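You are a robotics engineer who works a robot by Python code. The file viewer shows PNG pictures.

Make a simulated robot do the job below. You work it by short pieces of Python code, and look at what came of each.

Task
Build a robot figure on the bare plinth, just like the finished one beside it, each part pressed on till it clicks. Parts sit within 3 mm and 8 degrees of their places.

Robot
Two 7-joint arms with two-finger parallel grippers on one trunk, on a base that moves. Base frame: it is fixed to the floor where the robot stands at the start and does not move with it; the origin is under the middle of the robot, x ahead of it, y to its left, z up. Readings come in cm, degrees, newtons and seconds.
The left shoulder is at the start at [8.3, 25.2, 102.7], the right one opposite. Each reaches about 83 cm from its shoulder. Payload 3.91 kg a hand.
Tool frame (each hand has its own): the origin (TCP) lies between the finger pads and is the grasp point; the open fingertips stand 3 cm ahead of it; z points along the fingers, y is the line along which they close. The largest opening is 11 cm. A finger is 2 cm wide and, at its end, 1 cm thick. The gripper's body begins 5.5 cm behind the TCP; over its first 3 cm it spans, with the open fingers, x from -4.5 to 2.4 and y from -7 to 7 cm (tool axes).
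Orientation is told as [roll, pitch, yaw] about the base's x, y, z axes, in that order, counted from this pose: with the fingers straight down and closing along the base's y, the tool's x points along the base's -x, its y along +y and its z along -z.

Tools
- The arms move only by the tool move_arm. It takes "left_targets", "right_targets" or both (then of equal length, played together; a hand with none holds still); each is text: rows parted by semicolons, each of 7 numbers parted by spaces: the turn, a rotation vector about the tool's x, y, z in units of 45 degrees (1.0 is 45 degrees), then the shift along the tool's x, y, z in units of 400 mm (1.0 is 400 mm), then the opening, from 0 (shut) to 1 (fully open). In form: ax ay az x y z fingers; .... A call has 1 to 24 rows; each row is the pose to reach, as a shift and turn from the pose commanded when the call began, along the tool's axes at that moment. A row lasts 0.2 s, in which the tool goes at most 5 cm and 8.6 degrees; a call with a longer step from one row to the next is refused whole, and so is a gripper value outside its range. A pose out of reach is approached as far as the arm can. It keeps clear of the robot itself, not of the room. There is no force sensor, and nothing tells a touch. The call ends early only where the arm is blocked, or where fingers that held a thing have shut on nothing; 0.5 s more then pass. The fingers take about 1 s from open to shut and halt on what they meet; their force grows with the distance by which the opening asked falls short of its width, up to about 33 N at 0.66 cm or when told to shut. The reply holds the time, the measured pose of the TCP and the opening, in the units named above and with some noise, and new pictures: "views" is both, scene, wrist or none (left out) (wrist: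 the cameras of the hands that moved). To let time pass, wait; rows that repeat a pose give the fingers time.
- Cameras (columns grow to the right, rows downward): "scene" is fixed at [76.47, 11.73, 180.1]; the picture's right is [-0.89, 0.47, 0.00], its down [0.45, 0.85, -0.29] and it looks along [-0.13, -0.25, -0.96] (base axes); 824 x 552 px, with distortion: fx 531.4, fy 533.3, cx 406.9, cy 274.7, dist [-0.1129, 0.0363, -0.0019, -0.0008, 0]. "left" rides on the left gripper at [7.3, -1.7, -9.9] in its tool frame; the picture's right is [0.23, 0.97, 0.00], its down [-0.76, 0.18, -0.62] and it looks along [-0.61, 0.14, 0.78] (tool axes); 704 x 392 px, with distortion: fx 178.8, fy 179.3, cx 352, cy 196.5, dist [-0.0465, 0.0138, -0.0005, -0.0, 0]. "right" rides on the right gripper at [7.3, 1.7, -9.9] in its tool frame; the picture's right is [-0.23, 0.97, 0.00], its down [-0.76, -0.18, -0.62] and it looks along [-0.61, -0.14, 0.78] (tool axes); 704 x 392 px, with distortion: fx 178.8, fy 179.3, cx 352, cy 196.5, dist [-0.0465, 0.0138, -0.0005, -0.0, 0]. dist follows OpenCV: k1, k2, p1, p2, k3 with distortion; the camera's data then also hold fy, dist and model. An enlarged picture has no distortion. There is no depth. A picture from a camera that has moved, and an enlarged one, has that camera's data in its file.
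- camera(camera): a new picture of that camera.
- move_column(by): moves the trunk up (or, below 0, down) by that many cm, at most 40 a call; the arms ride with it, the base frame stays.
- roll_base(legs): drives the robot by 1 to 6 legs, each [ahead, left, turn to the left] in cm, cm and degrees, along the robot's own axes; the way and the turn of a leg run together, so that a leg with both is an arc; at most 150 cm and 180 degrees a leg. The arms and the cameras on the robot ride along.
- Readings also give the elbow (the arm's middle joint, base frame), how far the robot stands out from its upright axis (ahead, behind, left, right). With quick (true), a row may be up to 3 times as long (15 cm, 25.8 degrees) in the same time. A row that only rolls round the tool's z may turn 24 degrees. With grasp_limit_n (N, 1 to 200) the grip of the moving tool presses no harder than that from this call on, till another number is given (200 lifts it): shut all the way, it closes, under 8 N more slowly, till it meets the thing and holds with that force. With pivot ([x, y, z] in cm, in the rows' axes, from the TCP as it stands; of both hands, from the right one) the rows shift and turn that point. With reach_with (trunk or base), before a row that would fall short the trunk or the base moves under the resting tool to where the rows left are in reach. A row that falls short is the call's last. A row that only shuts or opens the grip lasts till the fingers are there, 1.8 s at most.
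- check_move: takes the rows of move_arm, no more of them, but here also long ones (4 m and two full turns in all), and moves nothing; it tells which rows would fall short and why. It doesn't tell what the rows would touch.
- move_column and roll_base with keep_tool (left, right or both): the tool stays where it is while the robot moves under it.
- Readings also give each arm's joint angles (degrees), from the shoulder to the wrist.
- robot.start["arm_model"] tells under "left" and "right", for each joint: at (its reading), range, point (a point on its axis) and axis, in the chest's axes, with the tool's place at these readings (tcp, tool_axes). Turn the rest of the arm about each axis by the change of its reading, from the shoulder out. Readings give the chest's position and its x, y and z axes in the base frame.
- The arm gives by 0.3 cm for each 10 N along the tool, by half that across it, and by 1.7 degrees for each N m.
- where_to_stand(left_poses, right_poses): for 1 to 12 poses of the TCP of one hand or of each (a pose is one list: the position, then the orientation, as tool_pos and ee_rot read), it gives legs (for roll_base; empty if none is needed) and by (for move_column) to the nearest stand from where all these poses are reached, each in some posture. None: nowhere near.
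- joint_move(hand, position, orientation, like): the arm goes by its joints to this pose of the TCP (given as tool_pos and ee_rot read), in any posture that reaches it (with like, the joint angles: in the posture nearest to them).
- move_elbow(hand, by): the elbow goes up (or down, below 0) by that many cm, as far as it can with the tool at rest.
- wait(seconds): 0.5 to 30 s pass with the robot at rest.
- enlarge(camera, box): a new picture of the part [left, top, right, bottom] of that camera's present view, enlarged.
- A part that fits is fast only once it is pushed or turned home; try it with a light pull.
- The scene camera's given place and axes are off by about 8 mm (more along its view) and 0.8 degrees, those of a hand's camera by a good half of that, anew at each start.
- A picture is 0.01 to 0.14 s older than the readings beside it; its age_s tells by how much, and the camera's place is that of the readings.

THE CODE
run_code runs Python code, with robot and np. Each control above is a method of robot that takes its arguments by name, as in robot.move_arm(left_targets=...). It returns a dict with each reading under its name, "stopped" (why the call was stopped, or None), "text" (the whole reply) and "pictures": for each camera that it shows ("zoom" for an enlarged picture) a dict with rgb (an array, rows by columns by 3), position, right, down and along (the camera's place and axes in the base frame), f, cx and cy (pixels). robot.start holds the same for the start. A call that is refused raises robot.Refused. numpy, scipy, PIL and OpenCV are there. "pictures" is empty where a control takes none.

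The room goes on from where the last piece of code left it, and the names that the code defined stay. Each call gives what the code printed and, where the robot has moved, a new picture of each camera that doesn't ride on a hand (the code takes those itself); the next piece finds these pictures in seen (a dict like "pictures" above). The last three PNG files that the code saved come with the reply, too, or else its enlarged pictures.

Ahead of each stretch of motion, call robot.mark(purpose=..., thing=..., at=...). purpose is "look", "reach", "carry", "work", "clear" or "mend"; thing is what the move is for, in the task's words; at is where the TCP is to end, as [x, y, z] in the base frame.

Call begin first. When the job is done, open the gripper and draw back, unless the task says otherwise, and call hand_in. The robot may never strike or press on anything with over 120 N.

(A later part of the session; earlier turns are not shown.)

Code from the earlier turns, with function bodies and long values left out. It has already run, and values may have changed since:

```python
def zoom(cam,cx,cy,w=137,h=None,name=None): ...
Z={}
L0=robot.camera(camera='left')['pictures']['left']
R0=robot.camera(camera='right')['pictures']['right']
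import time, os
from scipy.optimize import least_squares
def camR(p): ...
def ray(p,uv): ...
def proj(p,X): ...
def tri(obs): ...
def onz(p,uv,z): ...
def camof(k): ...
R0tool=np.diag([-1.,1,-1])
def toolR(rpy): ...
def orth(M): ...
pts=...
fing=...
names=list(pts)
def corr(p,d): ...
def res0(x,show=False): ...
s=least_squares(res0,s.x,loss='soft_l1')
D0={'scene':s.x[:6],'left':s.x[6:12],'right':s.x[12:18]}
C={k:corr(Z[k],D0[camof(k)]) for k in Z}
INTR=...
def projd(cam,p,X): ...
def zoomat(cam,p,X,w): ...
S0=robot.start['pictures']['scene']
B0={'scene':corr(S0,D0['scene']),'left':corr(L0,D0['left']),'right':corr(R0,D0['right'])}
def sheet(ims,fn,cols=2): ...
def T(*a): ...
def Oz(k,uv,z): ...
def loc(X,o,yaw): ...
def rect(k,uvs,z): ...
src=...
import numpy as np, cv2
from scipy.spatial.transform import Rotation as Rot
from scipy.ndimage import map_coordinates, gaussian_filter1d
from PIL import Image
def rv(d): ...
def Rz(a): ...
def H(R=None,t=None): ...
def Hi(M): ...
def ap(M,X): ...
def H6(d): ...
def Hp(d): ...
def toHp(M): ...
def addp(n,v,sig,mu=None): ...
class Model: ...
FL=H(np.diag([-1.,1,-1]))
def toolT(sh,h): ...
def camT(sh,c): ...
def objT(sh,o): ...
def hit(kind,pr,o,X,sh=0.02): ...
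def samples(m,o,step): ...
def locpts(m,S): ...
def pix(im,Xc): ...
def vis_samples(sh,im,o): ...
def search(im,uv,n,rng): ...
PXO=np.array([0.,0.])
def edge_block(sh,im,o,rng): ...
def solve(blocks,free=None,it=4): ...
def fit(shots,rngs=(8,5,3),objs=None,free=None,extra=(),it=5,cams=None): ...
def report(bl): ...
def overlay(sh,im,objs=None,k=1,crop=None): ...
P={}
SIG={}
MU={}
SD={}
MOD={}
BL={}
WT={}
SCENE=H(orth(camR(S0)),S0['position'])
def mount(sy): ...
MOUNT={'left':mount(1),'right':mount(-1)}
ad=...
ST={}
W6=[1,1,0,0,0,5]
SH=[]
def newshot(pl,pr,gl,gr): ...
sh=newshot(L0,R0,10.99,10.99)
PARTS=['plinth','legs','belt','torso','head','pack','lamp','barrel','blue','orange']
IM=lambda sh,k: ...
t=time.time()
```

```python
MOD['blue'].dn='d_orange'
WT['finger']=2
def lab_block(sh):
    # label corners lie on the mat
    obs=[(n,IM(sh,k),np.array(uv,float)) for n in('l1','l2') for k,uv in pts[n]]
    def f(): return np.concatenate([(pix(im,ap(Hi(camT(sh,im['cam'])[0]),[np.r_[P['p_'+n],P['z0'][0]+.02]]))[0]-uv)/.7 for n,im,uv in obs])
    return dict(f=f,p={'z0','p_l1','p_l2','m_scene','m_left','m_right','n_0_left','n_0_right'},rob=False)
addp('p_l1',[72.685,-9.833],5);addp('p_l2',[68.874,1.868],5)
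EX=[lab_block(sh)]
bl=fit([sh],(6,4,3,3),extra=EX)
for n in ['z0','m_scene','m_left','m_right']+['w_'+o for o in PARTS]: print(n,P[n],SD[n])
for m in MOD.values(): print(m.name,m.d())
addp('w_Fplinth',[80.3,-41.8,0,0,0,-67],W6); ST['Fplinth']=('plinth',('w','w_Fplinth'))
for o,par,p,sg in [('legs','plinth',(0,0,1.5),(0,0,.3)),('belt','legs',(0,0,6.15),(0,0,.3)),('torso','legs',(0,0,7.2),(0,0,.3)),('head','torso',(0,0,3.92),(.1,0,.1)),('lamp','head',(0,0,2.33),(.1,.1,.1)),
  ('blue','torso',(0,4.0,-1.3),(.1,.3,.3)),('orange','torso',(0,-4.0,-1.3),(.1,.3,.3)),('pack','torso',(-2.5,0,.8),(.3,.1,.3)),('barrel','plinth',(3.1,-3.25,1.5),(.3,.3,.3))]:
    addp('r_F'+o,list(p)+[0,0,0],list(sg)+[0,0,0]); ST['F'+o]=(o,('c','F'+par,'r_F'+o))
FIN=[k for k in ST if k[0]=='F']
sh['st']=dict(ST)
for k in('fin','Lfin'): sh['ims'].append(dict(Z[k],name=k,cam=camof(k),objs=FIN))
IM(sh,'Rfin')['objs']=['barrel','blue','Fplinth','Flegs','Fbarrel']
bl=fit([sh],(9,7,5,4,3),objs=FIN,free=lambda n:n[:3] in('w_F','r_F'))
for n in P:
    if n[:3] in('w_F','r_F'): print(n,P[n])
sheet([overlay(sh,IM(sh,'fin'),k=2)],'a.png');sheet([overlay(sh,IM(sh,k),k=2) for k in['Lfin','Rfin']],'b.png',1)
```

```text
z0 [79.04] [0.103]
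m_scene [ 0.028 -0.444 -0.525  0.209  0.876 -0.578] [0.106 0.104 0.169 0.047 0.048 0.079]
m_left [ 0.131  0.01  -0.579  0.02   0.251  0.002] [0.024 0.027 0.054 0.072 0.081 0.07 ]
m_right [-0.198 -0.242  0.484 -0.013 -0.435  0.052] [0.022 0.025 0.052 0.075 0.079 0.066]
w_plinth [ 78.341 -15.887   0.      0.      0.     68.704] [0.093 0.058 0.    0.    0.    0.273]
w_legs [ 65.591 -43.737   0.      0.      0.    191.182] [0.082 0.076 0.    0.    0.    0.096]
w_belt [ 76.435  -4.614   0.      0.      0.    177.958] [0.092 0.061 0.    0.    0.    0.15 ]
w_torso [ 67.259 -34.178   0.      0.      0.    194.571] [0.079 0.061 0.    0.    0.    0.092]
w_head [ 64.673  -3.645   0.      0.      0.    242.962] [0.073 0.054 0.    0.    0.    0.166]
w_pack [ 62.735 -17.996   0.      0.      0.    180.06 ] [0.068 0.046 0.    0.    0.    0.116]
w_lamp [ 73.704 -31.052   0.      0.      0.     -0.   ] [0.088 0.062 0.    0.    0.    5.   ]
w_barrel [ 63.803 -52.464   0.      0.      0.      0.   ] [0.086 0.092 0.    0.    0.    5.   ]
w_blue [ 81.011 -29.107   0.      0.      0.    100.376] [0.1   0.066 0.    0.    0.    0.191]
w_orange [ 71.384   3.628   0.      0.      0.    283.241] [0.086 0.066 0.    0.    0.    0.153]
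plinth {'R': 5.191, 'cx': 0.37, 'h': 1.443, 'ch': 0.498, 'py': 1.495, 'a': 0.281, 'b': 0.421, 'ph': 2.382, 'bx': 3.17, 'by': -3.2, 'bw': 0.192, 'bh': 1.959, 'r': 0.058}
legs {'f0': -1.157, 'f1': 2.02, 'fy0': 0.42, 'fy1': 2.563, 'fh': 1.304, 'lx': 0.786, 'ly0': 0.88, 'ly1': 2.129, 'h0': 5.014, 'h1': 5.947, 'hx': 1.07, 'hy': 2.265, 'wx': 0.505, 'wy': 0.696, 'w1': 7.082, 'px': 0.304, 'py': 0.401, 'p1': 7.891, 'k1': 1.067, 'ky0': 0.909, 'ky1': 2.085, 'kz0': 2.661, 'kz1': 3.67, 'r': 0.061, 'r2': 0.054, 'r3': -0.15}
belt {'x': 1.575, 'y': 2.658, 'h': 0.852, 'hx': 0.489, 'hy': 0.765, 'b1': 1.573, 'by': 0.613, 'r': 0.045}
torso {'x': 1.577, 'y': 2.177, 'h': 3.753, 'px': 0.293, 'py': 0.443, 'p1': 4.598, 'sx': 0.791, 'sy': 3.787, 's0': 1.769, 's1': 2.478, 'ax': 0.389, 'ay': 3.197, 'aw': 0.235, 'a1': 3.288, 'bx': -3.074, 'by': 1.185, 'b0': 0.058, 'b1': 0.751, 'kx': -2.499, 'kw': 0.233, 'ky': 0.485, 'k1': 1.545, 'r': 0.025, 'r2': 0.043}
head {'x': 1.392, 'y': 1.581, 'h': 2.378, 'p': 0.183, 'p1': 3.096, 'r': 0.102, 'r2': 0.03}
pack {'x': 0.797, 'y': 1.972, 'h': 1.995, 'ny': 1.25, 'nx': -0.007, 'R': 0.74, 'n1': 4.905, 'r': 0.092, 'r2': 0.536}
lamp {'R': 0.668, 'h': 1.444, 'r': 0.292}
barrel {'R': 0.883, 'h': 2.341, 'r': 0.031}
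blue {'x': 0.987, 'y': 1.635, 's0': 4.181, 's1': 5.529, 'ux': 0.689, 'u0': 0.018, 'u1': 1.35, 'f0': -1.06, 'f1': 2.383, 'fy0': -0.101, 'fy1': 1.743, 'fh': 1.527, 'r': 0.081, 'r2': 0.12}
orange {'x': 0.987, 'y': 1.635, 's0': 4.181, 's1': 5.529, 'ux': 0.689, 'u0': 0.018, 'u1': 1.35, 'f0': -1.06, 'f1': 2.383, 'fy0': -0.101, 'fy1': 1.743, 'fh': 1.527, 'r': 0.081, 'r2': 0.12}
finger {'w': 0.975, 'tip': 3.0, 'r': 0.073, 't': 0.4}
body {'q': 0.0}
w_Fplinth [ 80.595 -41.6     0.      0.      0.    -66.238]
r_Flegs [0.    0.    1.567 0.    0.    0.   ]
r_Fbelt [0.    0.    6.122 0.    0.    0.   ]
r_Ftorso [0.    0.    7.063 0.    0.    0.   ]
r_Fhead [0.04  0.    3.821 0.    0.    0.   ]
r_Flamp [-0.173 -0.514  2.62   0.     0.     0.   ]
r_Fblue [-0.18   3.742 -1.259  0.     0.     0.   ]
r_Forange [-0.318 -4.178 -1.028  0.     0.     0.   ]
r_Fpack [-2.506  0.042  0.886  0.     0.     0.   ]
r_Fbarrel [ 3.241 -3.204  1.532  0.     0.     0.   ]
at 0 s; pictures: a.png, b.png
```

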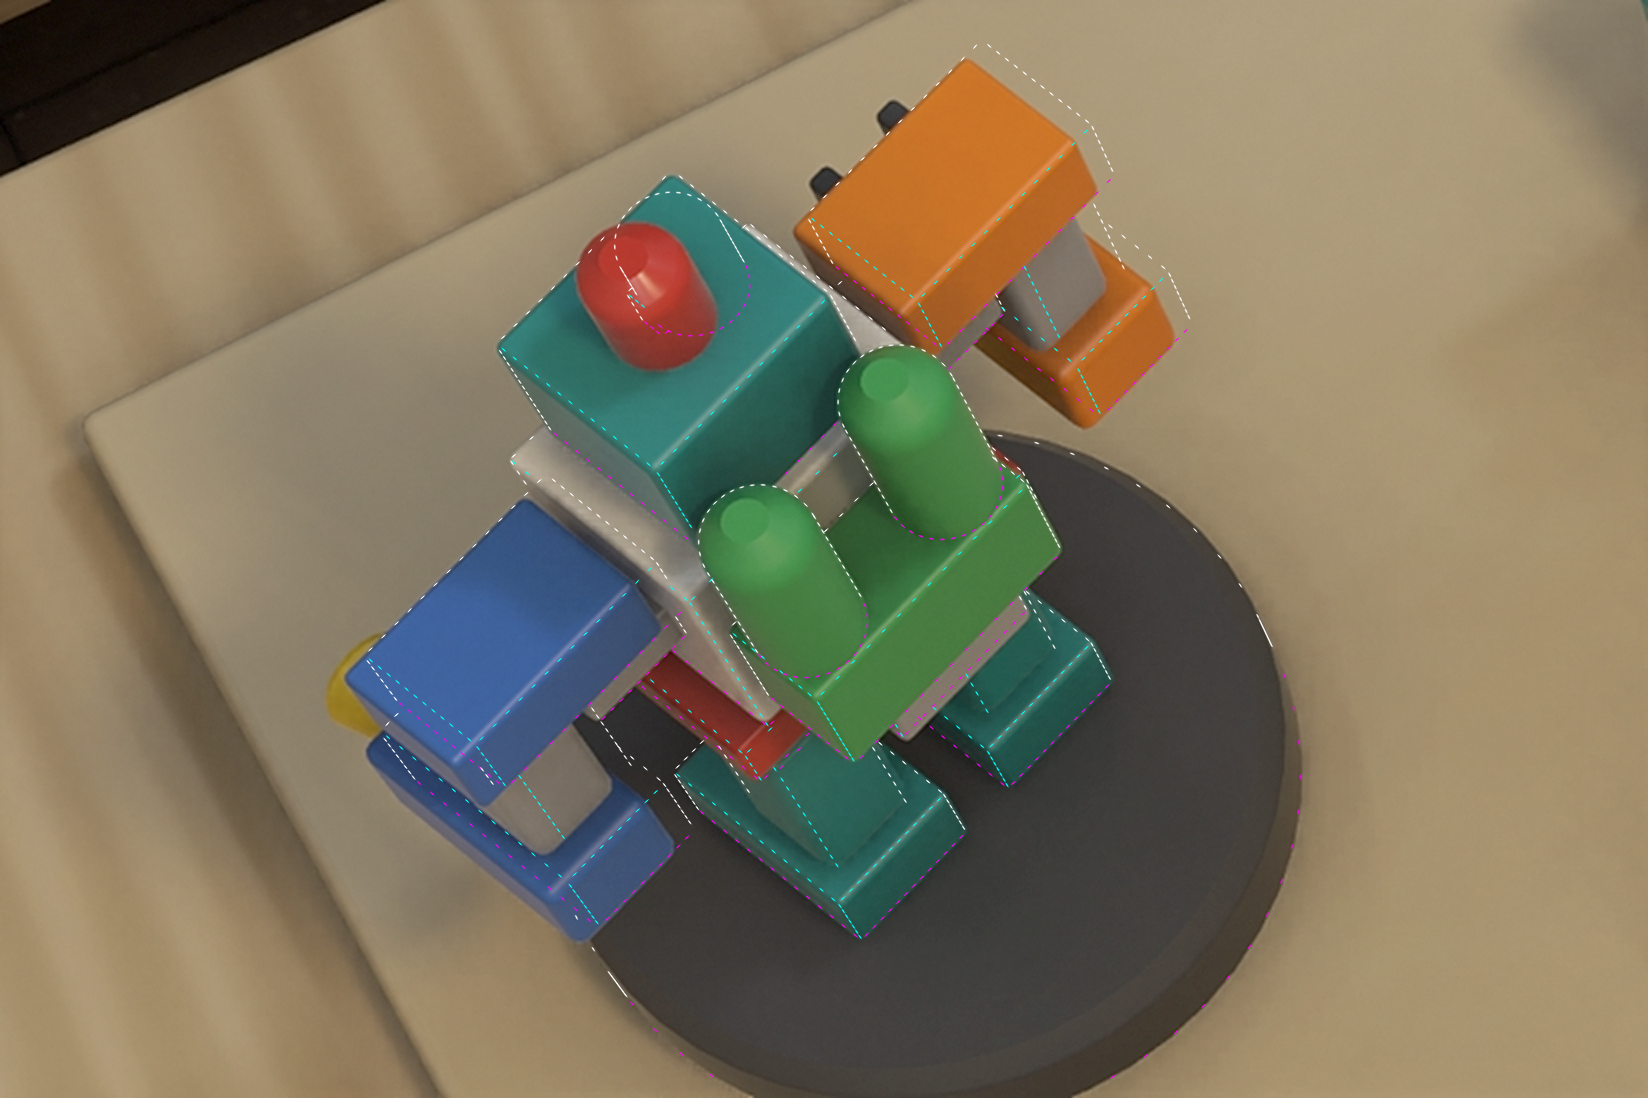

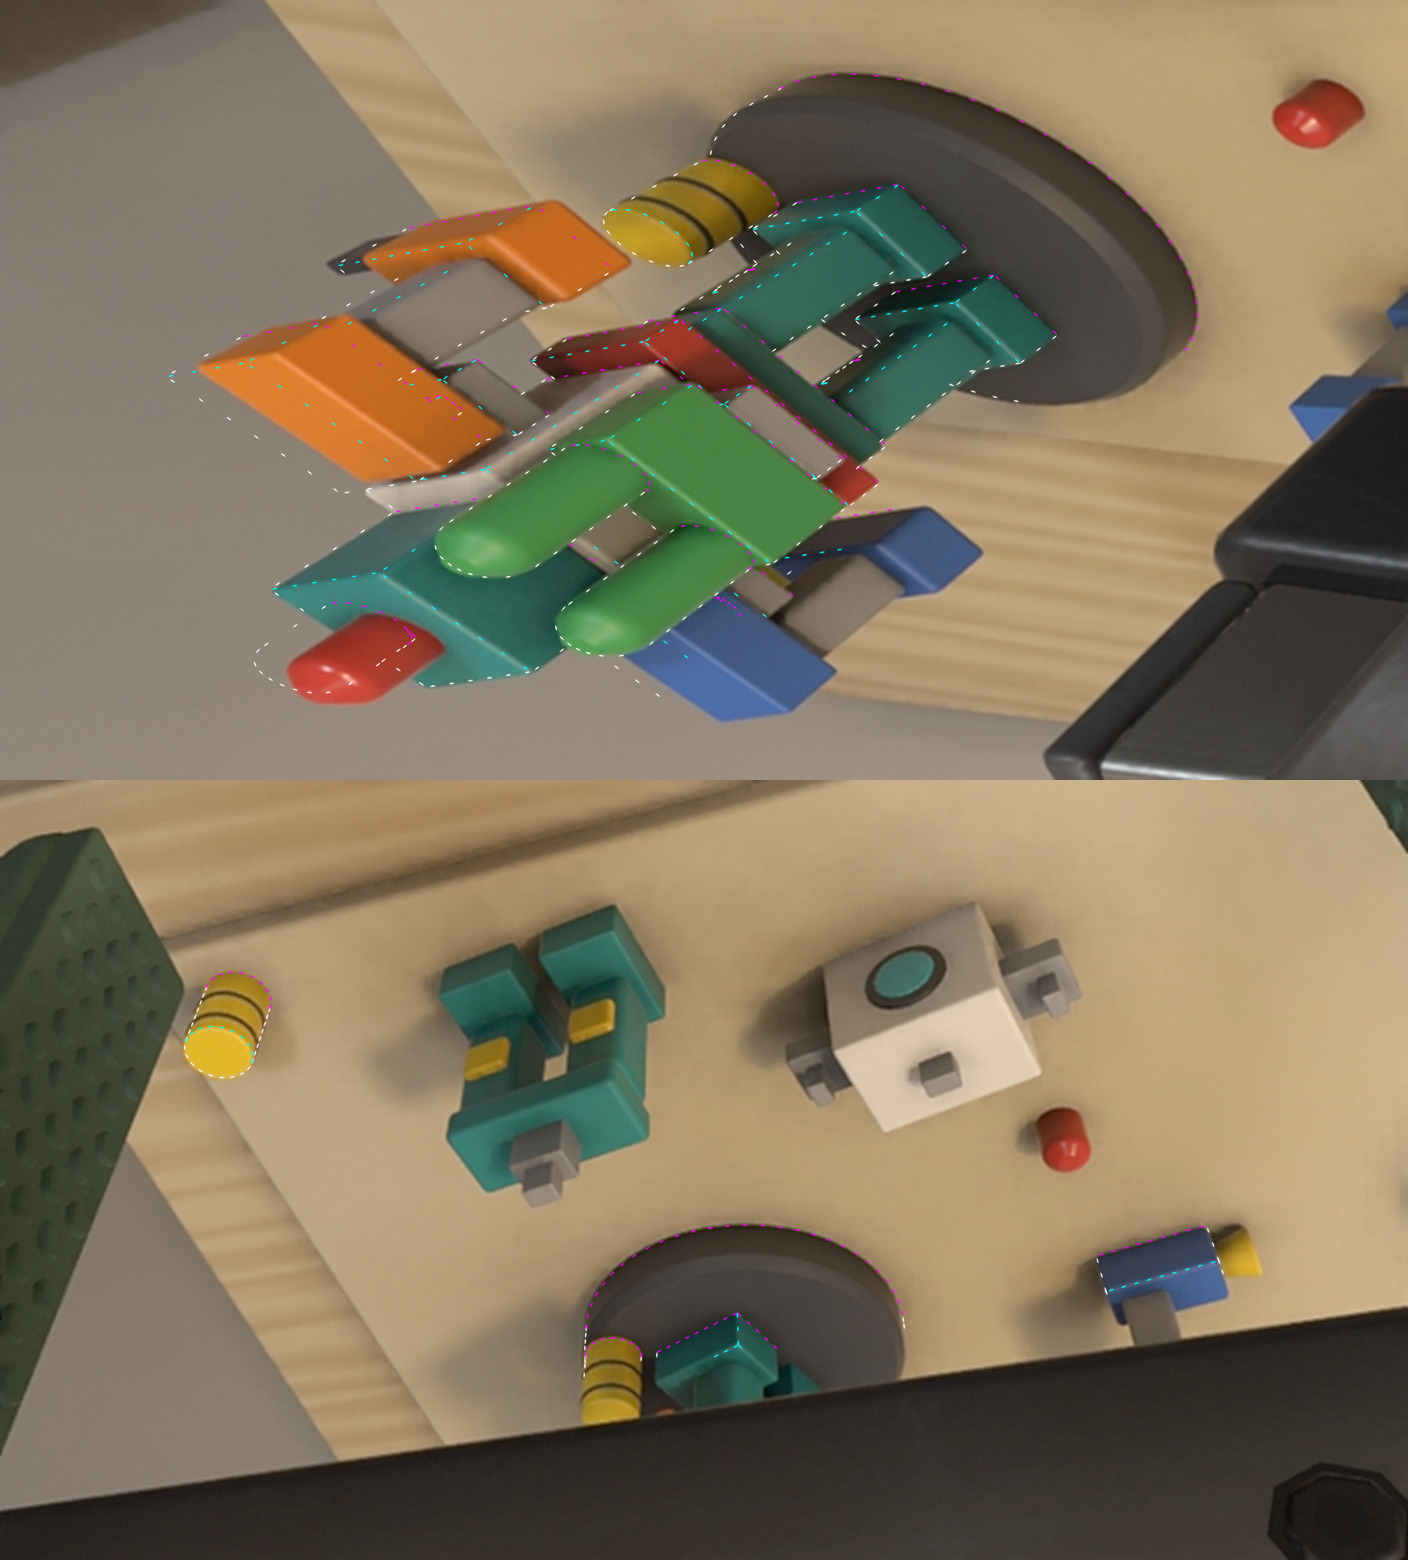

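```python
src=src.replace("im['g']=(cv2.GaussianBlur(np.log(im['rgb'].astype(np.float32)+25),(0,0),.6)).astype(np.float16)","pass").replace("g=im['g'].astype(np.float32);","g=im['rgb'].astype(np.float32);")
src=src.replace("axis=2)*2\n","axis=2)*2/(pr.mean((1,2))+25)[:,None]\n").replace("gaussian_filter1d(pr,1.3","gaussian_filter1d(pr,1.6")
src=src.replace("w=1/(1+(r/1.5)**2) if","w=.25/(1+(r/1.5)**2) if")
open('fw.py','w').write(src); exec(src)
for im in sh['ims']: im.pop('g',None)
def setd(m,fix=False,sig=None,**kw):
    m=MOD[m]
    for k,v in kw.items():
        i=m.keys.index(k);P[m.dn][i]=v;MU[m.dn][i]=v
        if fix: SIG[m.dn][i]=0
        if sig: SIG[m.dn][i]=sig
setd('legs',True,r=.12,r2=.05,r3=.2);setd('legs',ly0=.7,ly1=2.27,lx=.9);setd('belt',True,r=.06,b1=1.78);setd('belt',hx=.57);setd('torso',True,r=.1,r2=.05);setd('head',True,r=.1,r2=.04);setd('barrel',True,r=.08);setd('orange',True,r=.1,r2=.17);setd('plinth',True,r=.05);setd('pack',True,r=.1)
addp('r_Flamp',[0,0,2.38,0,0,0],[.01,.01,.1,0,0,0]);addp('r_Fblue',[0,3.97,-1.65,0,0,0],[.05,.2,.2,0,0,0]);addp('r_Forange',[0,-3.97,-1.65,0,0,0],[.05,.2,.2,0,0,0])
def sf_block(sh):
    obs=[(Z[k],np.array(uv,float),'left' if h=='l' else 'right',s) for k,uv,h,s in fing if k[0]=='S']
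    def f(): return np.concatenate([(pix(im,ap(Hi(camT(sh,'scene')[0])@toolT(sh,h),[[s[0]*.95,s[1]*5.52,2.97]]))[0]-uv)/2.5 for im,uv,h,s in obs])
    return dict(f=f,p={'m_scene','n_0_left','n_0_right'},rob=False)
EX=[lab_block(sh),sf_block(sh)]
bl=fit([sh],(6,4,3,3),extra=EX)
def show(ns):
    for n in ns: print(n,P[n],SD.get(n))
show(['z0','m_scene','m_left','m_right']+['w_'+o for o in PARTS]+[n for n in P if n[:3] in('w_F','r_F')])
for m in MOD.values(): print(m.name,m.d())
sheet([overlay(sh,IM(sh,'fin'),k=2)],'a.png');sheet([overlay(sh,IM(sh,k),k=2) for k in['Lfin']],'b.png',1)
```

```text
z0 [79.234] [0.089]
m_scene [ 0.403 -0.749 -0.411  0.067  0.672 -0.472] [0.118 0.094 0.165 0.045 0.058 0.098]
m_left [ 0.138 -0.024 -0.645 -0.177  0.232 -0.006] [0.028 0.036 0.053 0.071 0.09  0.09 ]
m_right [-0.211 -0.244  0.422 -0.123 -0.385  0.096] [0.027 0.036 0.05  0.094 0.093 0.089]
w_plinth [ 78.289 -15.885   0.      0.      0.     68.754] [0.08  0.066 0.    0.    0.    0.524]
w_legs [ 65.535 -43.647   0.      0.      0.    191.155] [0.082 0.072 0.    0.    0.    0.15 ]
w_belt [ 76.417  -4.618   0.      0.      0.    177.884] [0.079 0.065 0.    0.    0.    0.263]
w_torso [ 67.223 -34.123   0.      0.      0.    194.575] [0.074 0.061 0.    0.    0.    0.136]
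w_head [ 64.676  -3.667   0.      0.      0.    242.863] [0.064 0.055 0.    0.    0.    0.291]
w_pack [ 62.73  -17.984   0.      0.      0.    179.996] [0.06  0.048 0.    0.    0.    0.195]
w_lamp [ 73.671 -31.007   0.      0.      0.      0.   ] [0.08  0.064 0.    0.    0.    5.   ]
w_barrel [ 63.765 -52.318   0.      0.      0.      0.   ] [0.092 0.087 0.    0.    0.    5.   ]
w_blue [ 80.936 -29.094   0.      0.      0.    100.096] [0.089 0.072 0.    0.    0.    0.317]
w_orange [ 71.368   3.594   0.      0.      0.    283.121] [0.076 0.067 0.    0.    0.    0.275]
w_Fplinth [ 80.502 -41.53    0.      0.      0.    -66.574] [0.098 0.081 0.    0.    0.    0.155]
r_Flegs [0.    0.    1.621 0.    0.    0.   ] [0.    0.    0.024 0.    0.    0.   ]
r_Fbelt [0.    0.    6.077 0.    0.    0.   ] [0.    0.    0.036 0.    0.    0.   ]
r_Ftorso [0.    0.    7.065 0.    0.    0.   ] [0.    0.    0.031 0.    0.    0.   ]
r_Fhead [0.01  0.    3.818 0.    0.    0.   ] [0.019 0.    0.032 0.    0.    0.   ]
r_Flamp [0.    0.001 2.382 0.    0.    0.   ] [0.009 0.007 0.032 0.    0.    0.   ]
r_Fblue [-0.007  4.042 -1.631  0.     0.     0.   ] [0.022 0.011 0.038 0.    0.    0.   ]
r_Forange [ 0.004 -4.036 -1.628  0.     0.     0.   ] [0.019 0.011 0.031 0.    0.    0.   ]
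r_Fpack [-2.506 -0.     0.855  0.     0.     0.   ] [0.018 0.008 0.03  0.    0.    0.   ]
r_Fbarrel [ 3.218 -3.171  1.578  0.     0.     0.   ] [0.079 0.03  0.057 0.    0.    0.   ]
plinth {'R': 5.165, 'cx': 0.388, 'h': 1.599, 'ch': 0.453, 'py': 1.494, 'a': 0.275, 'b': 0.42, 'ph': 2.439, 'bx': 3.164, 'by': -3.194, 'bw': 0.193, 'bh': 2.056, 'r': 0.05}
legs {'f0': -1.196, 'f1': 2.0, 'fy0': 0.395, 'fy1': 2.595, 'fh': 1.299, 'lx': 0.853, 'ly0': 0.721, 'ly1': 2.257, 'h0': 5.037, 'h1': 5.962, 'hx': 1.087, 'hy': 2.275, 'wx': 0.499, 'wy': 0.692, 'w1': 7.073, 'px': 0.302, 'py': 0.398, 'p1': 7.878, 'k1': 1.057, 'ky0': 0.873, 'ky1': 2.099, 'kz0': 2.675, 'kz1': 3.674, 'r': 0.12, 'r2': 0.05, 'r3': 0.2}
belt {'x': 1.573, 'y': 2.684, 'h': 0.903, 'hx': 0.485, 'hy': 0.775, 'b1': 1.78, 'by': 0.579, 'r': 0.06}
torso {'x': 1.587, 'y': 2.179, 'h': 3.776, 'px': 0.297, 'py': 0.446, 'p1': 4.598, 'sx': 0.805, 'sy': 3.791, 's0': 1.743, 's1': 2.513, 'ax': 0.39, 'ay': 3.193, 'aw': 0.238, 'a1': 3.294, 'bx': -3.187, 'by': 1.196, 'b0': 0.032, 'b1': 0.806, 'kx': -2.504, 'kw': 0.23, 'ky': 0.486, 'k1': 1.585, 'r': 0.1, 'r2': 0.05}
head {'x': 1.39, 'y': 1.583, 'h': 2.374, 'p': 0.181, 'p1': 3.083, 'r': 0.1, 'r2': 0.04}
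pack {'x': 0.789, 'y': 1.989, 'h': 1.986, 'ny': 1.245, 'nx': 0.003, 'R': 0.743, 'n1': 4.985, 'r': 0.1, 'r2': 0.665}
lamp {'R': 0.688, 'h': 1.624, 'r': 0.525}
barrel {'R': 0.884, 'h': 2.401, 'r': 0.08}
blue {'x': 0.995, 'y': 1.638, 's0': 4.187, 's1': 5.547, 'ux': 0.682, 'u0': -0.048, 'u1': 1.343, 'f0': -1.073, 'f1': 2.39, 'fy0': -0.155, 'fy1': 1.741, 'fh': 1.546, 'r': 0.1, 'r2': 0.17}
orange {'x': 0.995, 'y': 1.638, 's0': 4.187, 's1': 5.547, 'ux': 0.682, 'u0': -0.048, 'u1': 1.343, 'f0': -1.073, 'f1': 2.39, 'fy0': -0.155, 'fy1': 1.741, 'fh': 1.546, 'r': 0.1, 'r2': 0.17}
finger {'w': 0.986, 'tip': 2.996, 'r': 0.105, 't': 0.4}
body {'q': 0.0}
at 0 s; pictures: a.png, b.png
```

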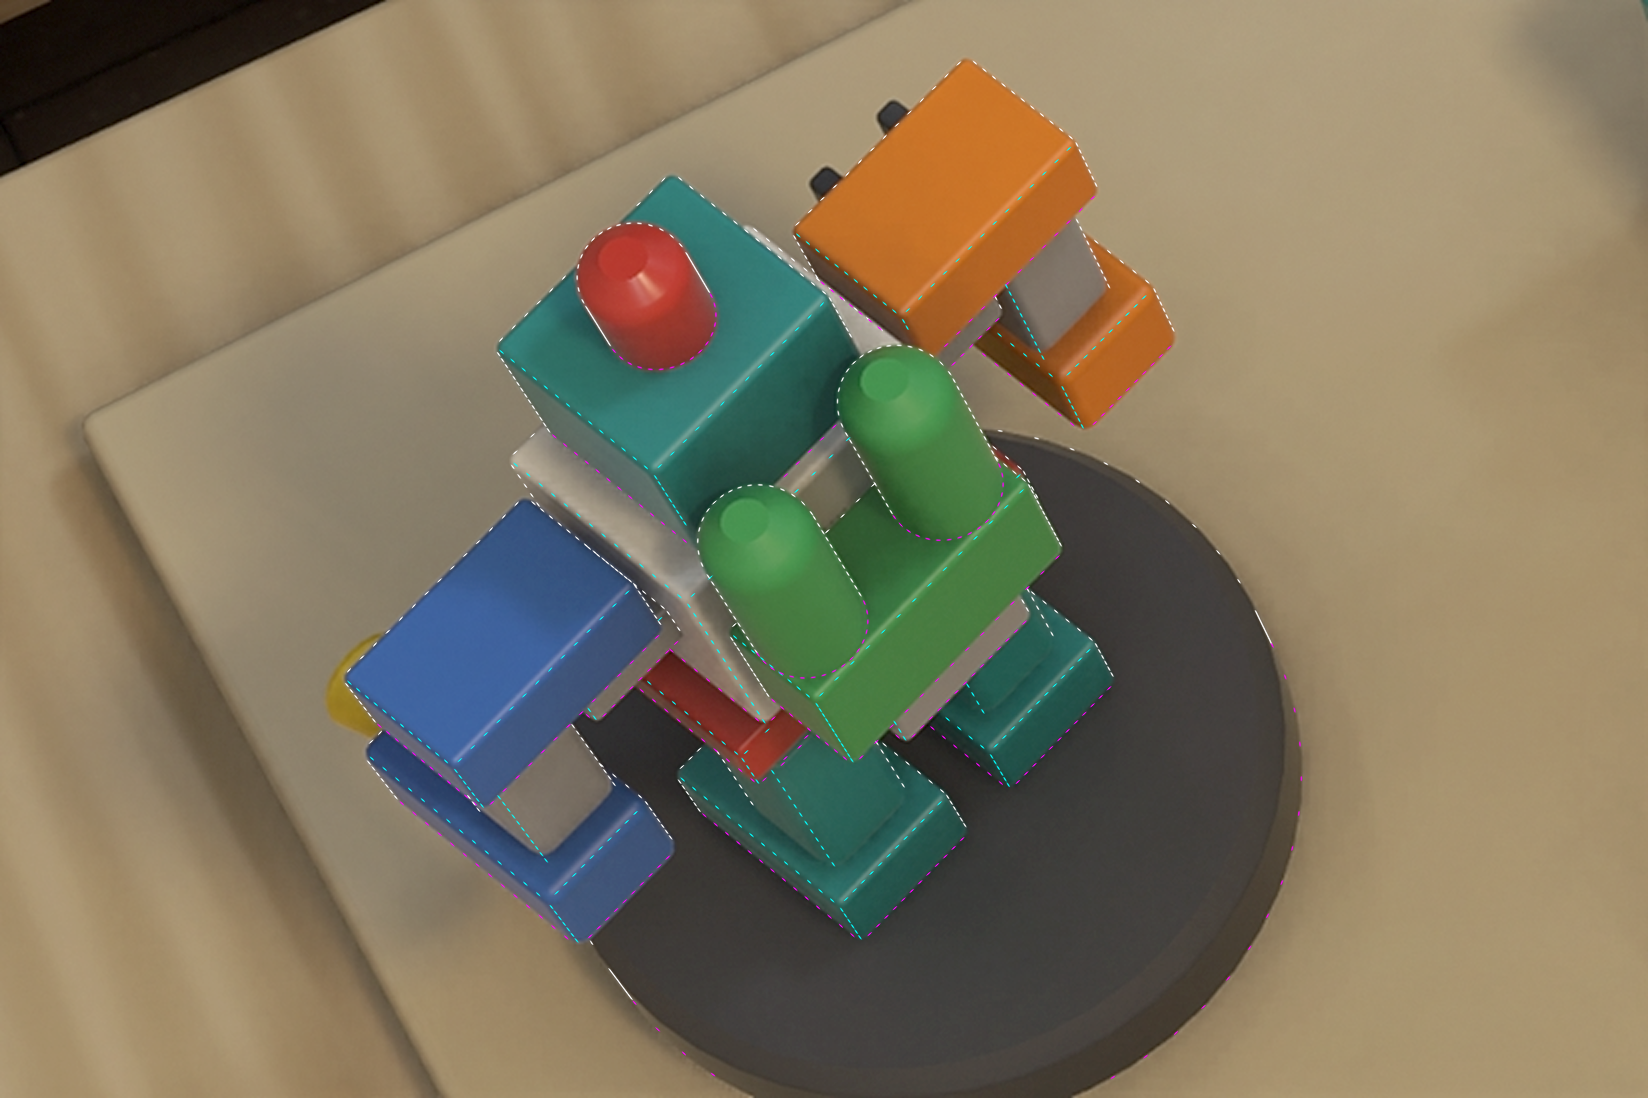

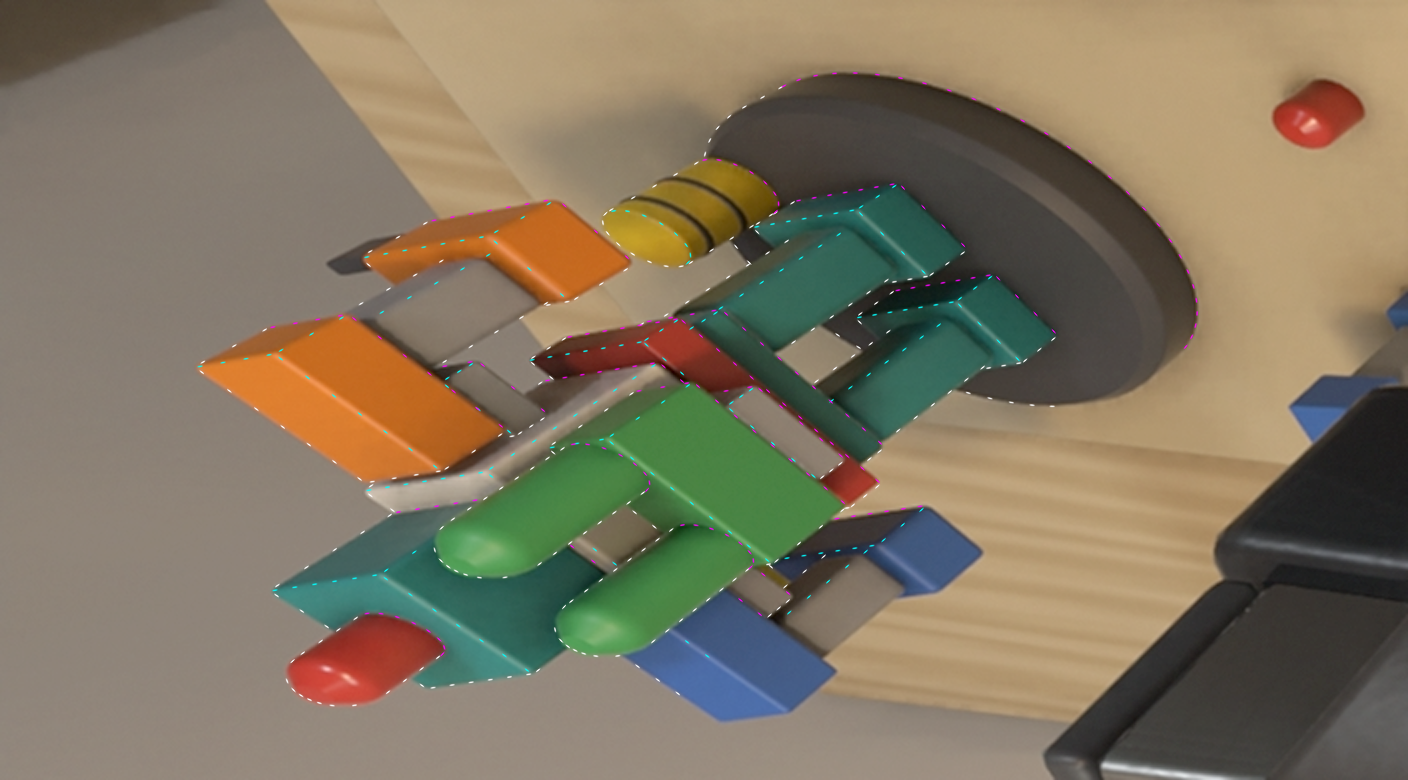

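```python
AM=robot.start['arm_model']
def chestT(r): return H(orth(np.array(r['chest axes'],float).T),r['chest position'])
def fk(h,q,full=False):
    a=AM[h];M=np.eye(4);pts_=[]
    for i in range(7):
        ax=np.array(a['axis'][i]);ax=ax/np.linalg.norm(ax);p=np.array(a['point'][i]);pts_.append(ap(M,p))
        R=rv(ax*(q[i]-a['at'][i]));M=M@H(R,p-R@p)
    Tt=M@H(orth(np.array(a['tool_axes']).T),a['tcp'])
    return (Tt,np.array(pts_)) if full else Tt
def TT(p,yaw,R=None): return H(Rz(yaw)@R0tool if R is None else R,p)
def ik(h,Tw,Tc,q0):
    Tg=Hi(Tc)@Tw;rg=np.array(AM[h]['range'],float)
    def f(q):
        M=fk(h,q);return np.r_[M[:3,3]-Tg[:3,3],20*Rot.from_matrix(M[:3,:3]@Tg[:3,:3].T).as_rotvec(),.002*(q-q0)]
    s=least_squares(f,np.clip(q0,rg[:,0]+1,rg[:,1]-1),bounds=(rg[:,0],rg[:,1]));return s.x,np.linalg.norm(s.fun[:6])
Tc0=chestT(robot.start)
for h in('left','right'): print((Tc0@fk(h,AM[h]['at']))[:3,3], ap(Tc0,fk(h,AM[h]['at'],True)[1]))
Cs=corr(S0,P['m_scene'])
def und(uv):
    fx,fy,cx,cy,d,W,Hh=INTR['scene'];u=cv2.undistortPoints(np.array([[uv]],float),np.array([[fx,0,cx],[0,fy,cy],[0,0,1.]]),np.array(d))[0,0];return u*fx+[cx,cy]
print('table',[onz(Cs,und(u),79) for u in[(331,106),(590,550),(131,201),(250,495)]])
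print('base',[onz(Cs,und(u),30) for u in[(615,125),(725,280)]])
print('capture',[onz(Cs,und(u),84) for u in[(484,386),(427,417),(524,455)]])
Lp=[[76.4,-4.6,82.5,0,0,-2],[64.7,-3.7,83,0,0,63],[71.4,3.6,86,0,0,13],[78.3,-15.9,91,0,0,-111],[78.3,-15.9,99,0,0,-111],[82,-17.4,97,0,0,159]]
Rp=[[63.8,-52.3,83,0,0,0],[65.5,-43.6,87,0,0,101],[67.2,-34.1,84,0,0,105],[81,-29,86,0,0,10],[82.4,-14,84,0,0,-21],[78.3,-15.9,101,0,0,-21]]
print(robot.where_to_stand(left_poses=Lp,right_poses=Rp)['text'])
```

```text
[ 50.589   3.27  107.926] [[  8.273  18.13  102.784]
 [  8.273  25.13  102.784]
 [ 17.399  27.25  106.236]
 [ 39.027  29.35  115.147]
 [ 44.51   21.82  119.483]
 [ 50.591   3.27  126.92 ]
 [ 50.589   3.27  121.428]]
[ 48.022 -35.89  103.855] [[  8.273 -18.27  102.784]
 [  8.273 -25.27  102.784]
 [ 11.114 -32.98  108.448]
 [ 20.48  -49.81  121.898]
 [ 30.192 -46.77  123.367]
 [ 48.024 -35.89  122.849]
 [ 48.016 -35.89  117.349]]
table [array([ 57.407, -57.776,  79.   ]), array([54.925, 45.903, 79.   ]), array([105.28 , -56.675,  79.   ]), array([105.043,   8.756,  79.   ])]
base [array([-33.008, -42.331,  30.   ]), array([-33.905,  18.787,  30.   ])]
capture [array([58.467, 11.036, 84.   ]), array([70.155, 11.063, 84.   ]), array([58.11 , 24.893, 84.   ])]
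legs: [[22.5, -15.0, 0.0]]
by: 10.0
at 0 s; pictures: scene
```

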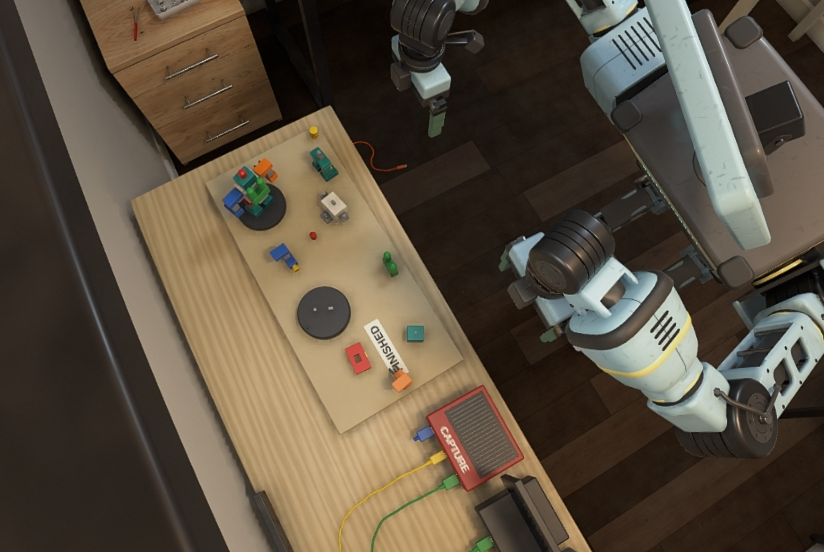

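```python
plan={'left':[('belt',(76.4,-4.6,82.5),-2),('beltP',(78.3,-15.9,90),-111),('head',(64.7,-3.7,83),63),('headP',(78.3,-15.9,96),-111),('head2',(64.7,-3.7,83),-117),('head2P',(78.3,-15.9,96),69),('head3',(64.7,-3.7,83),-27),('head3P',(78.3,-15.9,96),159),('or',(71.4,3.6,86),13),('orP',(82,-17.4,96),159),('or2',(71.4,3.6,86),-167),('or2P',(82,-17.4,96),-21),('pack',(62.7,-18,83),0),('packP',(77.4,-18.2,92),-111)],
'right':[('barrel',(63.8,-52.3,83),0),('barrelP',(82.4,-14,84),-21),('legs',(65.5,-43.6,87),101),('legsP',(78.3,-15.9,89),-21),('legs2',(65.5,-43.6,87),11),('legs2P',(78.3,-15.9,89),-111),('torso',(67.2,-34.1,84),105),('torsoP',(78.3,-15.9,93),-21),('blue',(81,-29,86),10),('blueP',(74.5,-14.4,96),-21),('lampP',(78.3,-15.9,101),-21),('packP',(77.4,-18.2,92),-111)]}
for dx,dy in[(24,-16),(28,-16)]:
  Tc=H(t=[dx,dy,0])@Tc0;print(dx,dy)
  for h in plan:
    for n,p,y in plan[h]:
        q0=np.array(AM[h]['at']);q,e=ik(h,TT(p,0),Tc,q0)
        q[6]+=y*(1 if h=='left' else -1)
        J=ap(Tc,fk(h,q,True)[1]);print(h,n,np.round(q),round(e,2),'elbow',np.round(J[3]))
```

```text
24 -16
left belt [ 122.   30.  -90.   99.  -92.   90. -113.] 0.0 elbow [ 63.  23. 102.]
left beltP [ 129.   10.  -86.   80.  -86.   95. -220.] 0.0 elbow [ 65.  12. 106.]
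left head [121.  37. -88. 125. -92.  91. -29.] 0.0 elbow [ 61.  27. 101.]
left headP [ 135.    9.  -83.   77.  -82.  100. -221.] 0.0 elbow [ 65.  11. 109.]
left head2 [ 121.   37.  -88.  125.  -92.   91. -209.] 0.0 elbow [ 61.  27. 101.]
left head2P [135.   9. -83.  77. -82. 100. -41.] 0.0 elbow [ 65.  11. 109.]
left head3 [ 121.   37.  -88.  125.  -92.   91. -119.] 0.0 elbow [ 61.  27. 101.]
left head3P [135.   9. -83.  77. -82. 100.  49.] 0.0 elbow [ 65.  11. 109.]
left or [125.  46. -86. 115. -88.  93. -98.] 0.0 elbow [ 57.  31. 103.]
left orP [135.   3. -85.  63. -83. 100.  41.] 0.0 elbow [ 65.   8. 109.]
left or2 [ 125.   46.  -86.  115.  -88.   93. -278.] 0.0 elbow [ 57.  31. 103.]
left or2P [ 135.    3.  -85.   63.  -83.  100. -139.] 0.0 elbow [ 65.   8. 109.]
left pack [122.  11. -90. 112. -92.  91. -79.] 0.0 elbow [ 65.  13. 102.]
left packP [ 131.    7.  -86.   78.  -84.   97. -219.] 0.0 elbow [ 65.  10. 107.]
right barrel [ -1. 111.  25. 128.  97. -70.  48.] 0.0 elbow [ 42. -72. 112.]
right barrelP [-57. 147.  90. 103.  86. -66.  91.] 12.27 elbow [ 62. -57. 102.]
right legs [ -4. 130.  34. 128. 109. -63. -43.] 0.0 elbow [ 48. -66. 119.]
right legsP [-50. 147.  90. 106.  93. -73.  95.] 9.79 elbow [ 62. -57. 106.]
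right legs2 [ -4. 130.  34. 128. 109. -63.  47.] 0.0 elbow [ 48. -66. 119.]
right legs2P [-50. 147.  90. 106.  93. -73. 185.] 9.79 elbow [ 62. -57. 106.]
right torso [-16. 147.  43. 123. 109. -56. -34.] 0.0 elbow [ 56. -58. 120.]
right torsoP [-45. 147.  90. 106.  98. -74.  94.] 9.94 elbow [ 61. -57. 108.]
right blue [-53. 147.  90.  94.  92. -87.  51.] 2.18 elbow [ 62. -57. 104.]
right blueP [-40. 147.  90. 110. 103. -74.  99.] 10.19 elbow [ 61. -57. 111.]
right lampP [-35. 147.  90. 103. 107. -76.  92.] 10.59 elbow [ 60. -57. 113.]
right packP [-46. 147.  90. 106.  98. -77. 184.] 8.08 elbow [ 61. -57. 108.]
28 -16
left belt [ 122.   32.  -89.  108.  -92.   90. -106.] 0.0 elbow [ 66.  24. 102.]
left beltP [ 129.   13.  -86.   91.  -85.   95. -213.] 0.0 elbow [ 69.  13. 106.]
left head [121.  38. -88. 133. -92.  92. -22.] 0.0 elbow [ 64.  27. 101.]
left headP [ 135.   12.  -82.   87.  -80.  100. -214.] 0.0 elbow [ 69.  13. 109.]
left head2 [ 121.   38.  -88.  133.  -92.   92. -202.] 0.0 elbow [ 64.  27. 101.]
left head2P [135.  12. -82.  87. -80. 100. -34.] 0.0 elbow [ 69.  13. 109.]
left head3 [ 121.   38.  -88.  133.  -92.   92. -112.] 0.0 elbow [ 64.  27. 101.]
left head3P [135.  12. -82.  87. -80. 100.  56.] 0.0 elbow [ 69.  13. 109.]
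left or [125.  49. -86. 124. -88.  93. -93.] 0.0 elbow [ 60.  32. 103.]
left orP [135.   7. -83.  76. -82. 100.  49.] 0.0 elbow [ 69.  10. 109.]
left or2 [ 125.   49.  -86.  124.  -88.   93. -273.] 0.0 elbow [ 60.  32. 103.]
left or2P [ 135.    7.  -83.   76.  -82.  100. -131.] 0.0 elbow [ 69.  10. 109.]
left pack [122.  10. -90. 119. -92.  91. -72.] 0.0 elbow [ 70.  12. 102.]
left packP [ 131.    9.  -85.   88.  -83.   97. -211.] 0.0 elbow [ 69.  11. 107.]
right barrel [  4. 101.  25. 136.  92. -79.  51.] 0.0 elbow [ 42. -74. 108.]
right barrelP [-57. 147.  90. 107.  87. -69.  96.] 11.08 elbow [ 66. -57. 102.]
right legs [ -1. 125.  33. 136. 106. -65. -38.] 0.0 elbow [ 50. -67. 118.]
right legsP [-50. 147.  90. 111.  94. -74. 100.] 8.79 elbow [ 66. -57. 106.]
right legs2 [ -1. 125.  33. 136. 106. -65.  52.] 0.0 elbow [ 50. -67. 118.]
right legs2P [-50. 147.  90. 111.  94. -74. 190.] 8.79 elbow [ 66. -57. 106.]
right torso [-13. 146.  42. 132. 106. -53. -27.] 0.0 elbow [ 59. -58. 121.]
right torsoP [-44. 147.  90. 110. 100. -75.  99.] 8.93 elbow [ 65. -57. 109.]
right blue [-53. 147.  90. 100.  93. -90.  57.] 0.66 elbow [ 66. -57. 104.]
right blueP [-39. 147.  90. 115. 105. -74. 103.] 9.4 elbow [ 65. -57. 111.]
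right lampP [-34. 147.  90. 107. 110. -77.  97.] 9.51 elbow [ 64. -57. 114.]
right packP [-45. 147.  90. 111.  99. -78. 189.] 7.09 elbow [ 65. -57. 108.]
at 0 s; pictures: none, as the robot has not moved
```

```python
for tgt,yaw in[((40,-28,102),101),((40,-36,102),0),((42,-30,102),60)]:
  for q0 in([125,40,85,125,88,-100,60-yaw],[110,50,70,125,70,-105,60-yaw]):
    q,e=ik('right',TT(tgt,yaw),Tc0,np.array(q0,float));print(tgt,yaw,np.round(q),round(e,3))
    for t in np.linspace(0,1,6):
        M,J=fk('right',np.array(AM['right']['at'])*(1-t)+q*t,True);M=Tc0@M;print('   ',np.round(M[:3,3]),np.round(M[:3,2],2),np.round(ap(Tc0,J[3])))
print([onz(Cs,und(u),0) for u in[(325,100),(405,166),(356,143),(282,120)]])
a=zoom('right',150,130,300,200);b=zoom('scene',620,230,300);c=zoom('right',400,80,300,160)
```

```text
(40, -28, 102) 101 [  8. 125.  49. 121. 125. -87. -48.] 0.002
    [ 48. -36. 104.] [ 0.  0. -1.] [ 20. -50. 122.]
    [ 47. -34. 103.] [-0.  0. -1.] [ 20. -50. 122.]
    [ 45. -32. 103.] [-0.01  0.01 -1.  ] [ 20. -50. 121.]
    [ 44. -31. 103.] [-0.01  0.01 -1.  ] [ 20. -51. 121.]
    [ 42. -29. 102.] [-0.  0. -1.] [ 20. -51. 121.]
    [ 40. -28. 102.] [ 0.  0. -1.] [ 20. -51. 121.]
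(40, -28, 102) 101 [  7. 125.  49. 121. 125. -87. -48.] 0.002
    [ 48. -36. 104.] [ 0.  0. -1.] [ 20. -50. 122.]
    [ 47. -34. 103.] [-0.  0. -1.] [ 20. -50. 122.]
    [ 45. -32. 103.] [-0.01  0.01 -1.  ] [ 20. -50. 121.]
    [ 44. -31. 103.] [-0.01  0.01 -1.  ] [ 20. -51. 121.]
    [ 42. -29. 102.] [-0.  0. -1.] [ 20. -51. 121.]
    [ 40. -28. 102.] [ 0.  0. -1.] [ 20. -51. 121.]
(40, -36, 102) 0 [ 14. 115.  42. 118. 120. -95.  43.] 0.002
    [ 48. -36. 104.] [ 0.  0. -1.] [ 20. -50. 122.]
    [ 46. -36. 103.] [-0.01  0.   -1.  ] [ 19. -51. 121.]
    [ 45. -36. 103.] [-0.01  0.   -1.  ] [ 19. -52. 120.]
    [ 43. -36. 103.] [-0.01  0.   -1.  ] [ 18. -53. 119.]
    [ 42. -36. 102.] [-0.01  0.   -1.  ] [ 17. -54. 118.]
    [ 40. -36. 102.] [ 0.  0. -1.] [ 16. -55. 117.]
(40, -36, 102) 0 [ 14. 115.  42. 118. 120. -95.  43.] 0.002
    [ 48. -36. 104.] [ 0.  0. -1.] [ 20. -50. 122.]
    [ 46. -36. 103.] [-0.01  0.   -1.  ] [ 19. -51. 121.]
    [ 45. -36. 103.] [-0.01  0.   -1.  ] [ 19. -52. 120.]
    [ 43. -36. 103.] [-0.01  0.   -1.  ] [ 18. -53. 119.]
    [ 42. -36. 102.] [-0.01  0.   -1.  ] [ 17. -54. 118.]
    [ 40. -36. 102.] [ 0.  0. -1.] [ 16. -55. 117.]
(42, -30, 102) 60 [  6. 124.  49. 117. 123. -89. -11.] 0.002
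    [ 48. -36. 104.] [ 0.  0. -1.] [ 20. -50. 122.]
    [ 47. -35. 103.] [-0.  0. -1.] [ 20. -50. 122.]
    [ 46. -33. 103.] [-0.01  0.   -1.  ] [ 20. -50. 121.]
    [ 45. -32. 103.] [-0.01  0.   -1.  ] [ 20. -51. 121.]
    [ 43. -31. 102.] [-0.  0. -1.] [ 20. -51. 120.]
    [ 42. -30. 102.] [ 0.  0. -1.] [ 20. -51. 120.]
(42, -30, 102) 60 [  6. 124.  49. 117. 123. -89. -11.] 0.002
    [ 48. -36. 104.] [ 0.  0. -1.] [ 20. -50. 122.]
    [ 47. -35. 103.] [-0.  0. -1.] [ 20. -50. 122.]
    [ 46. -33. 103.] [-0.01  0.   -1.  ] [ 20. -50. 121.]
    [ 45. -32. 103.] [-0.01  0.   -1.  ] [ 20. -51. 121.]
    [ 43. -31. 102.] [-0.  0. -1.] [ 20. -51. 120.]
    [ 42. -30. 102.] [ 0.  0. -1.] [ 20. -51. 120.]
[array([  44.048, -115.166,   -0.   ]), array([ 29.268, -74.359,   0.   ]), array([ 41.521, -91.819,   0.   ]), array([  62.949, -114.627,    0.   ])]
at 0 s; pictures: 038_zoom.png, 039_zoom.png, 040_zoom.png
```

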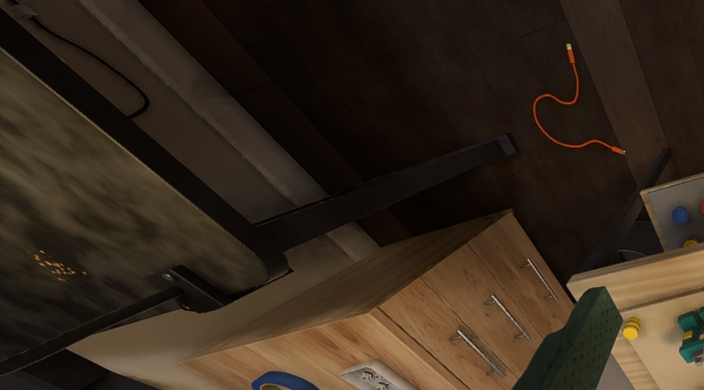

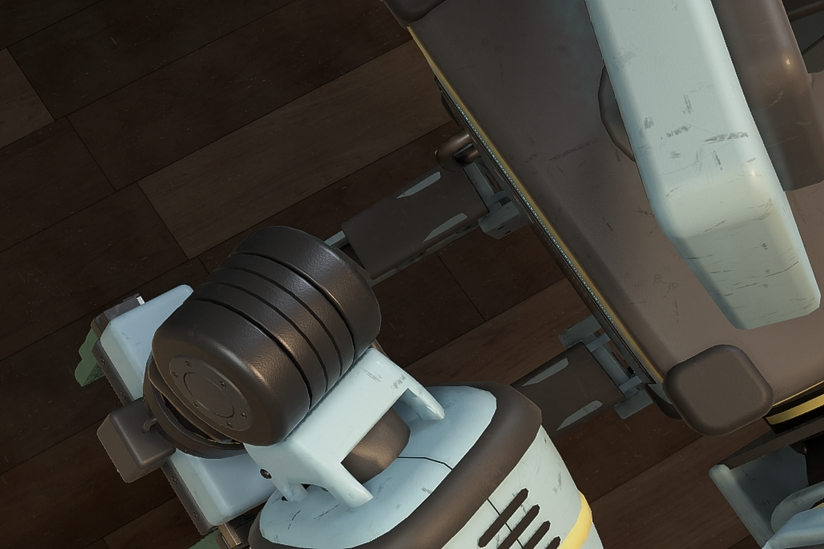

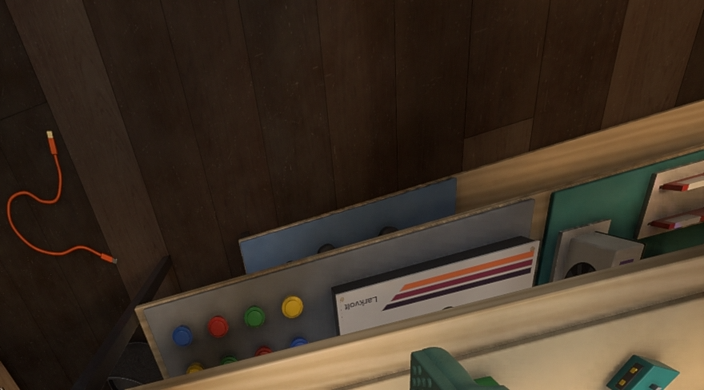

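```python
for tgt,yaw in[((40,-28,101),11),((40,-28,101),101)]:
  for q0 in([140,40,-75,125,-70,110,-100],[140,40,-75,125,-70,110,100],[140,40,-75,125,110,-110,80],[140,40,-75,125,110,-110,-80]):
    q,e=ik('right',TT(tgt,yaw),Tc0,np.array(q0,float));print(tgt,yaw,np.round(q),round(e,3))
    if e>.1: continue
    for t in np.linspace(0,1,6)[1:-1]:
        M,J=fk('right',np.array(AM['right']['at'])*(1-t)+q*t,True);M=Tc0@M;print('   ',np.round(M[:3,3]),np.round(M[:3,2],2),np.round(ap(Tc0,J[3])))
```

```text
(40, -28, 101) 11 [ 136.   61.  -71.  122.  -68.  111. -124.] 0.0
    [ 56. -49. 113.] [ 0.83 -0.12 -0.55] [ 11. -55. 118.]
    [ 55. -48. 122.] [0.97 0.18 0.18] [  8. -58. 110.]
    [ 48. -33. 121.] [0.48 0.82 0.33] [ 12. -58. 103.]
    [ 39. -22. 109.] [-0.12  0.91 -0.4 ] [ 20. -57. 102.]
(40, -28, 101) 11 [ 170.   54. -128.   98.  -46.   93.  172.] 15.08
(40, -28, 101) 11 [ 136.   61.  -71.  122.  112. -111.   56.] 0.0
    [ 42. -45. 104.] [ 0.04  0.08 -1.  ] [ 11. -55. 118.]
    [ 38. -47. 100.] [ 0.05  0.24 -0.97] [  8. -58. 110.]
    [ 38. -42.  97.] [-0.    0.35 -0.94] [ 12. -58. 103.]
    [ 40. -34.  98.] [-0.06  0.28 -0.96] [ 20. -57. 102.]
(40, -28, 101) 11 [ 151.   62.  -87.  122.  115. -105.   53.] 0.002
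    [ 41. -46. 104.] [ 0.06  0.09 -0.99] [ 11. -55. 118.]
    [ 38. -47. 100.] [ 0.08  0.28 -0.96] [  7. -58. 110.]
    [ 39. -41.  97.] [ 0.02  0.39 -0.92] [ 12. -59. 104.]
    [ 40. -33.  98.] [-0.05  0.31 -0.95] [ 19. -57. 104.]
(40, -28, 101) 101 [ 128.   52.  -58.  134.  -66.  115. -172.] 10.53
(40, -28, 101) 101 [143.  61. -78. 122. -67. 108. 145.] 0.001
    [ 56. -50. 113.] [ 0.82 -0.14 -0.55] [ 11. -55. 118.]
    [ 55. -49. 122.] [0.98 0.15 0.16] [  8. -58. 110.]
    [ 48. -34. 121.] [0.51 0.8  0.32] [ 12. -59. 103.]
    [ 39. -22. 109.] [-0.1   0.92 -0.39] [ 19. -57. 103.]
(40, -28, 101) 101 [ 130.   59.  -63.  122.  111. -115.  -32.] 0.002
    [ 42. -45. 104.] [ 0.04  0.08 -1.  ] [ 12. -55. 118.]
    [ 38. -47. 100.] [ 0.03  0.23 -0.97] [  9. -58. 110.]
    [ 38. -42.  97.] [-0.02  0.33 -0.94] [ 12. -58. 103.]
    [ 40. -35.  98.] [-0.07  0.26 -0.96] [ 20. -57. 101.]
(40, -28, 101) 101 [ 143.   61.  -78.  122.  113. -108.  -35.] 0.001
    [ 41. -46. 104.] [ 0.05  0.09 -0.99] [ 11. -55. 118.]
    [ 38. -47. 100.] [ 0.06  0.26 -0.96] [  8. -58. 110.]
    [ 39. -42.  97.] [ 0.01  0.37 -0.93] [ 12. -59. 103.]
    [ 40. -34.  98.] [-0.05  0.29 -0.96] [ 19. -57. 103.]
at 0 s; pictures: none, as the robot has not moved
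```

```python
q,e=ik('right',TT((38.5,-36,101),0),Tc0,np.array([145,70,-80,122,113,-108,75.]));print(q,e)
robot.mark(purpose='reach',thing='yellow barrel',at=[64.5,-52,101])
r=robot.joint_move(hand='right',position=[38.5,-36,101],orientation=[0,0,0],like=np.round(q,1).tolist())
print(r['text'])
LAST=r
```

```text
[ 144.336   74.306  -79.141  121.859  111.775 -112.146   52.397] 0.00034867430054662035
time: 5.6
left_tool_pos: [50.64, 3.31, 107.93]
left_ee_rot: [0.0, 0.0, 0.1]
left_finger_gap: 10.99
left_joint angles: [144.9, 12.2, -76.2, 78.4, -72.7, 111.0, -108.1]
left_elbow: [39.0, 29.06, 115.1]
right_tool_pos: [38.57, -35.94, 101.03]
right_ee_rot: [0.3, 0.0, -0.1]
right_finger_gap: 10.99
right_joint angles: [138.5, 73.9, -72.2, 121.5, 111.5, -114.0, 53.0]
right_elbow: [19.6, -56.52, 106.3]
trunk travel left (down, up): [-28.8, 22.7]
robot x, y, heading: [0.03, -0.35, -0.1]
stands out: [55.2, 31.7, 36.6, 63.5]
chest position: [6.64, -0.07, 103.86]
chest axes: [[0.8262, 0.0, -0.5634], [0.0, 1.0, 0.0], [0.5634, 0.0, 0.8262]]
at 6 s; pictures: scene
```

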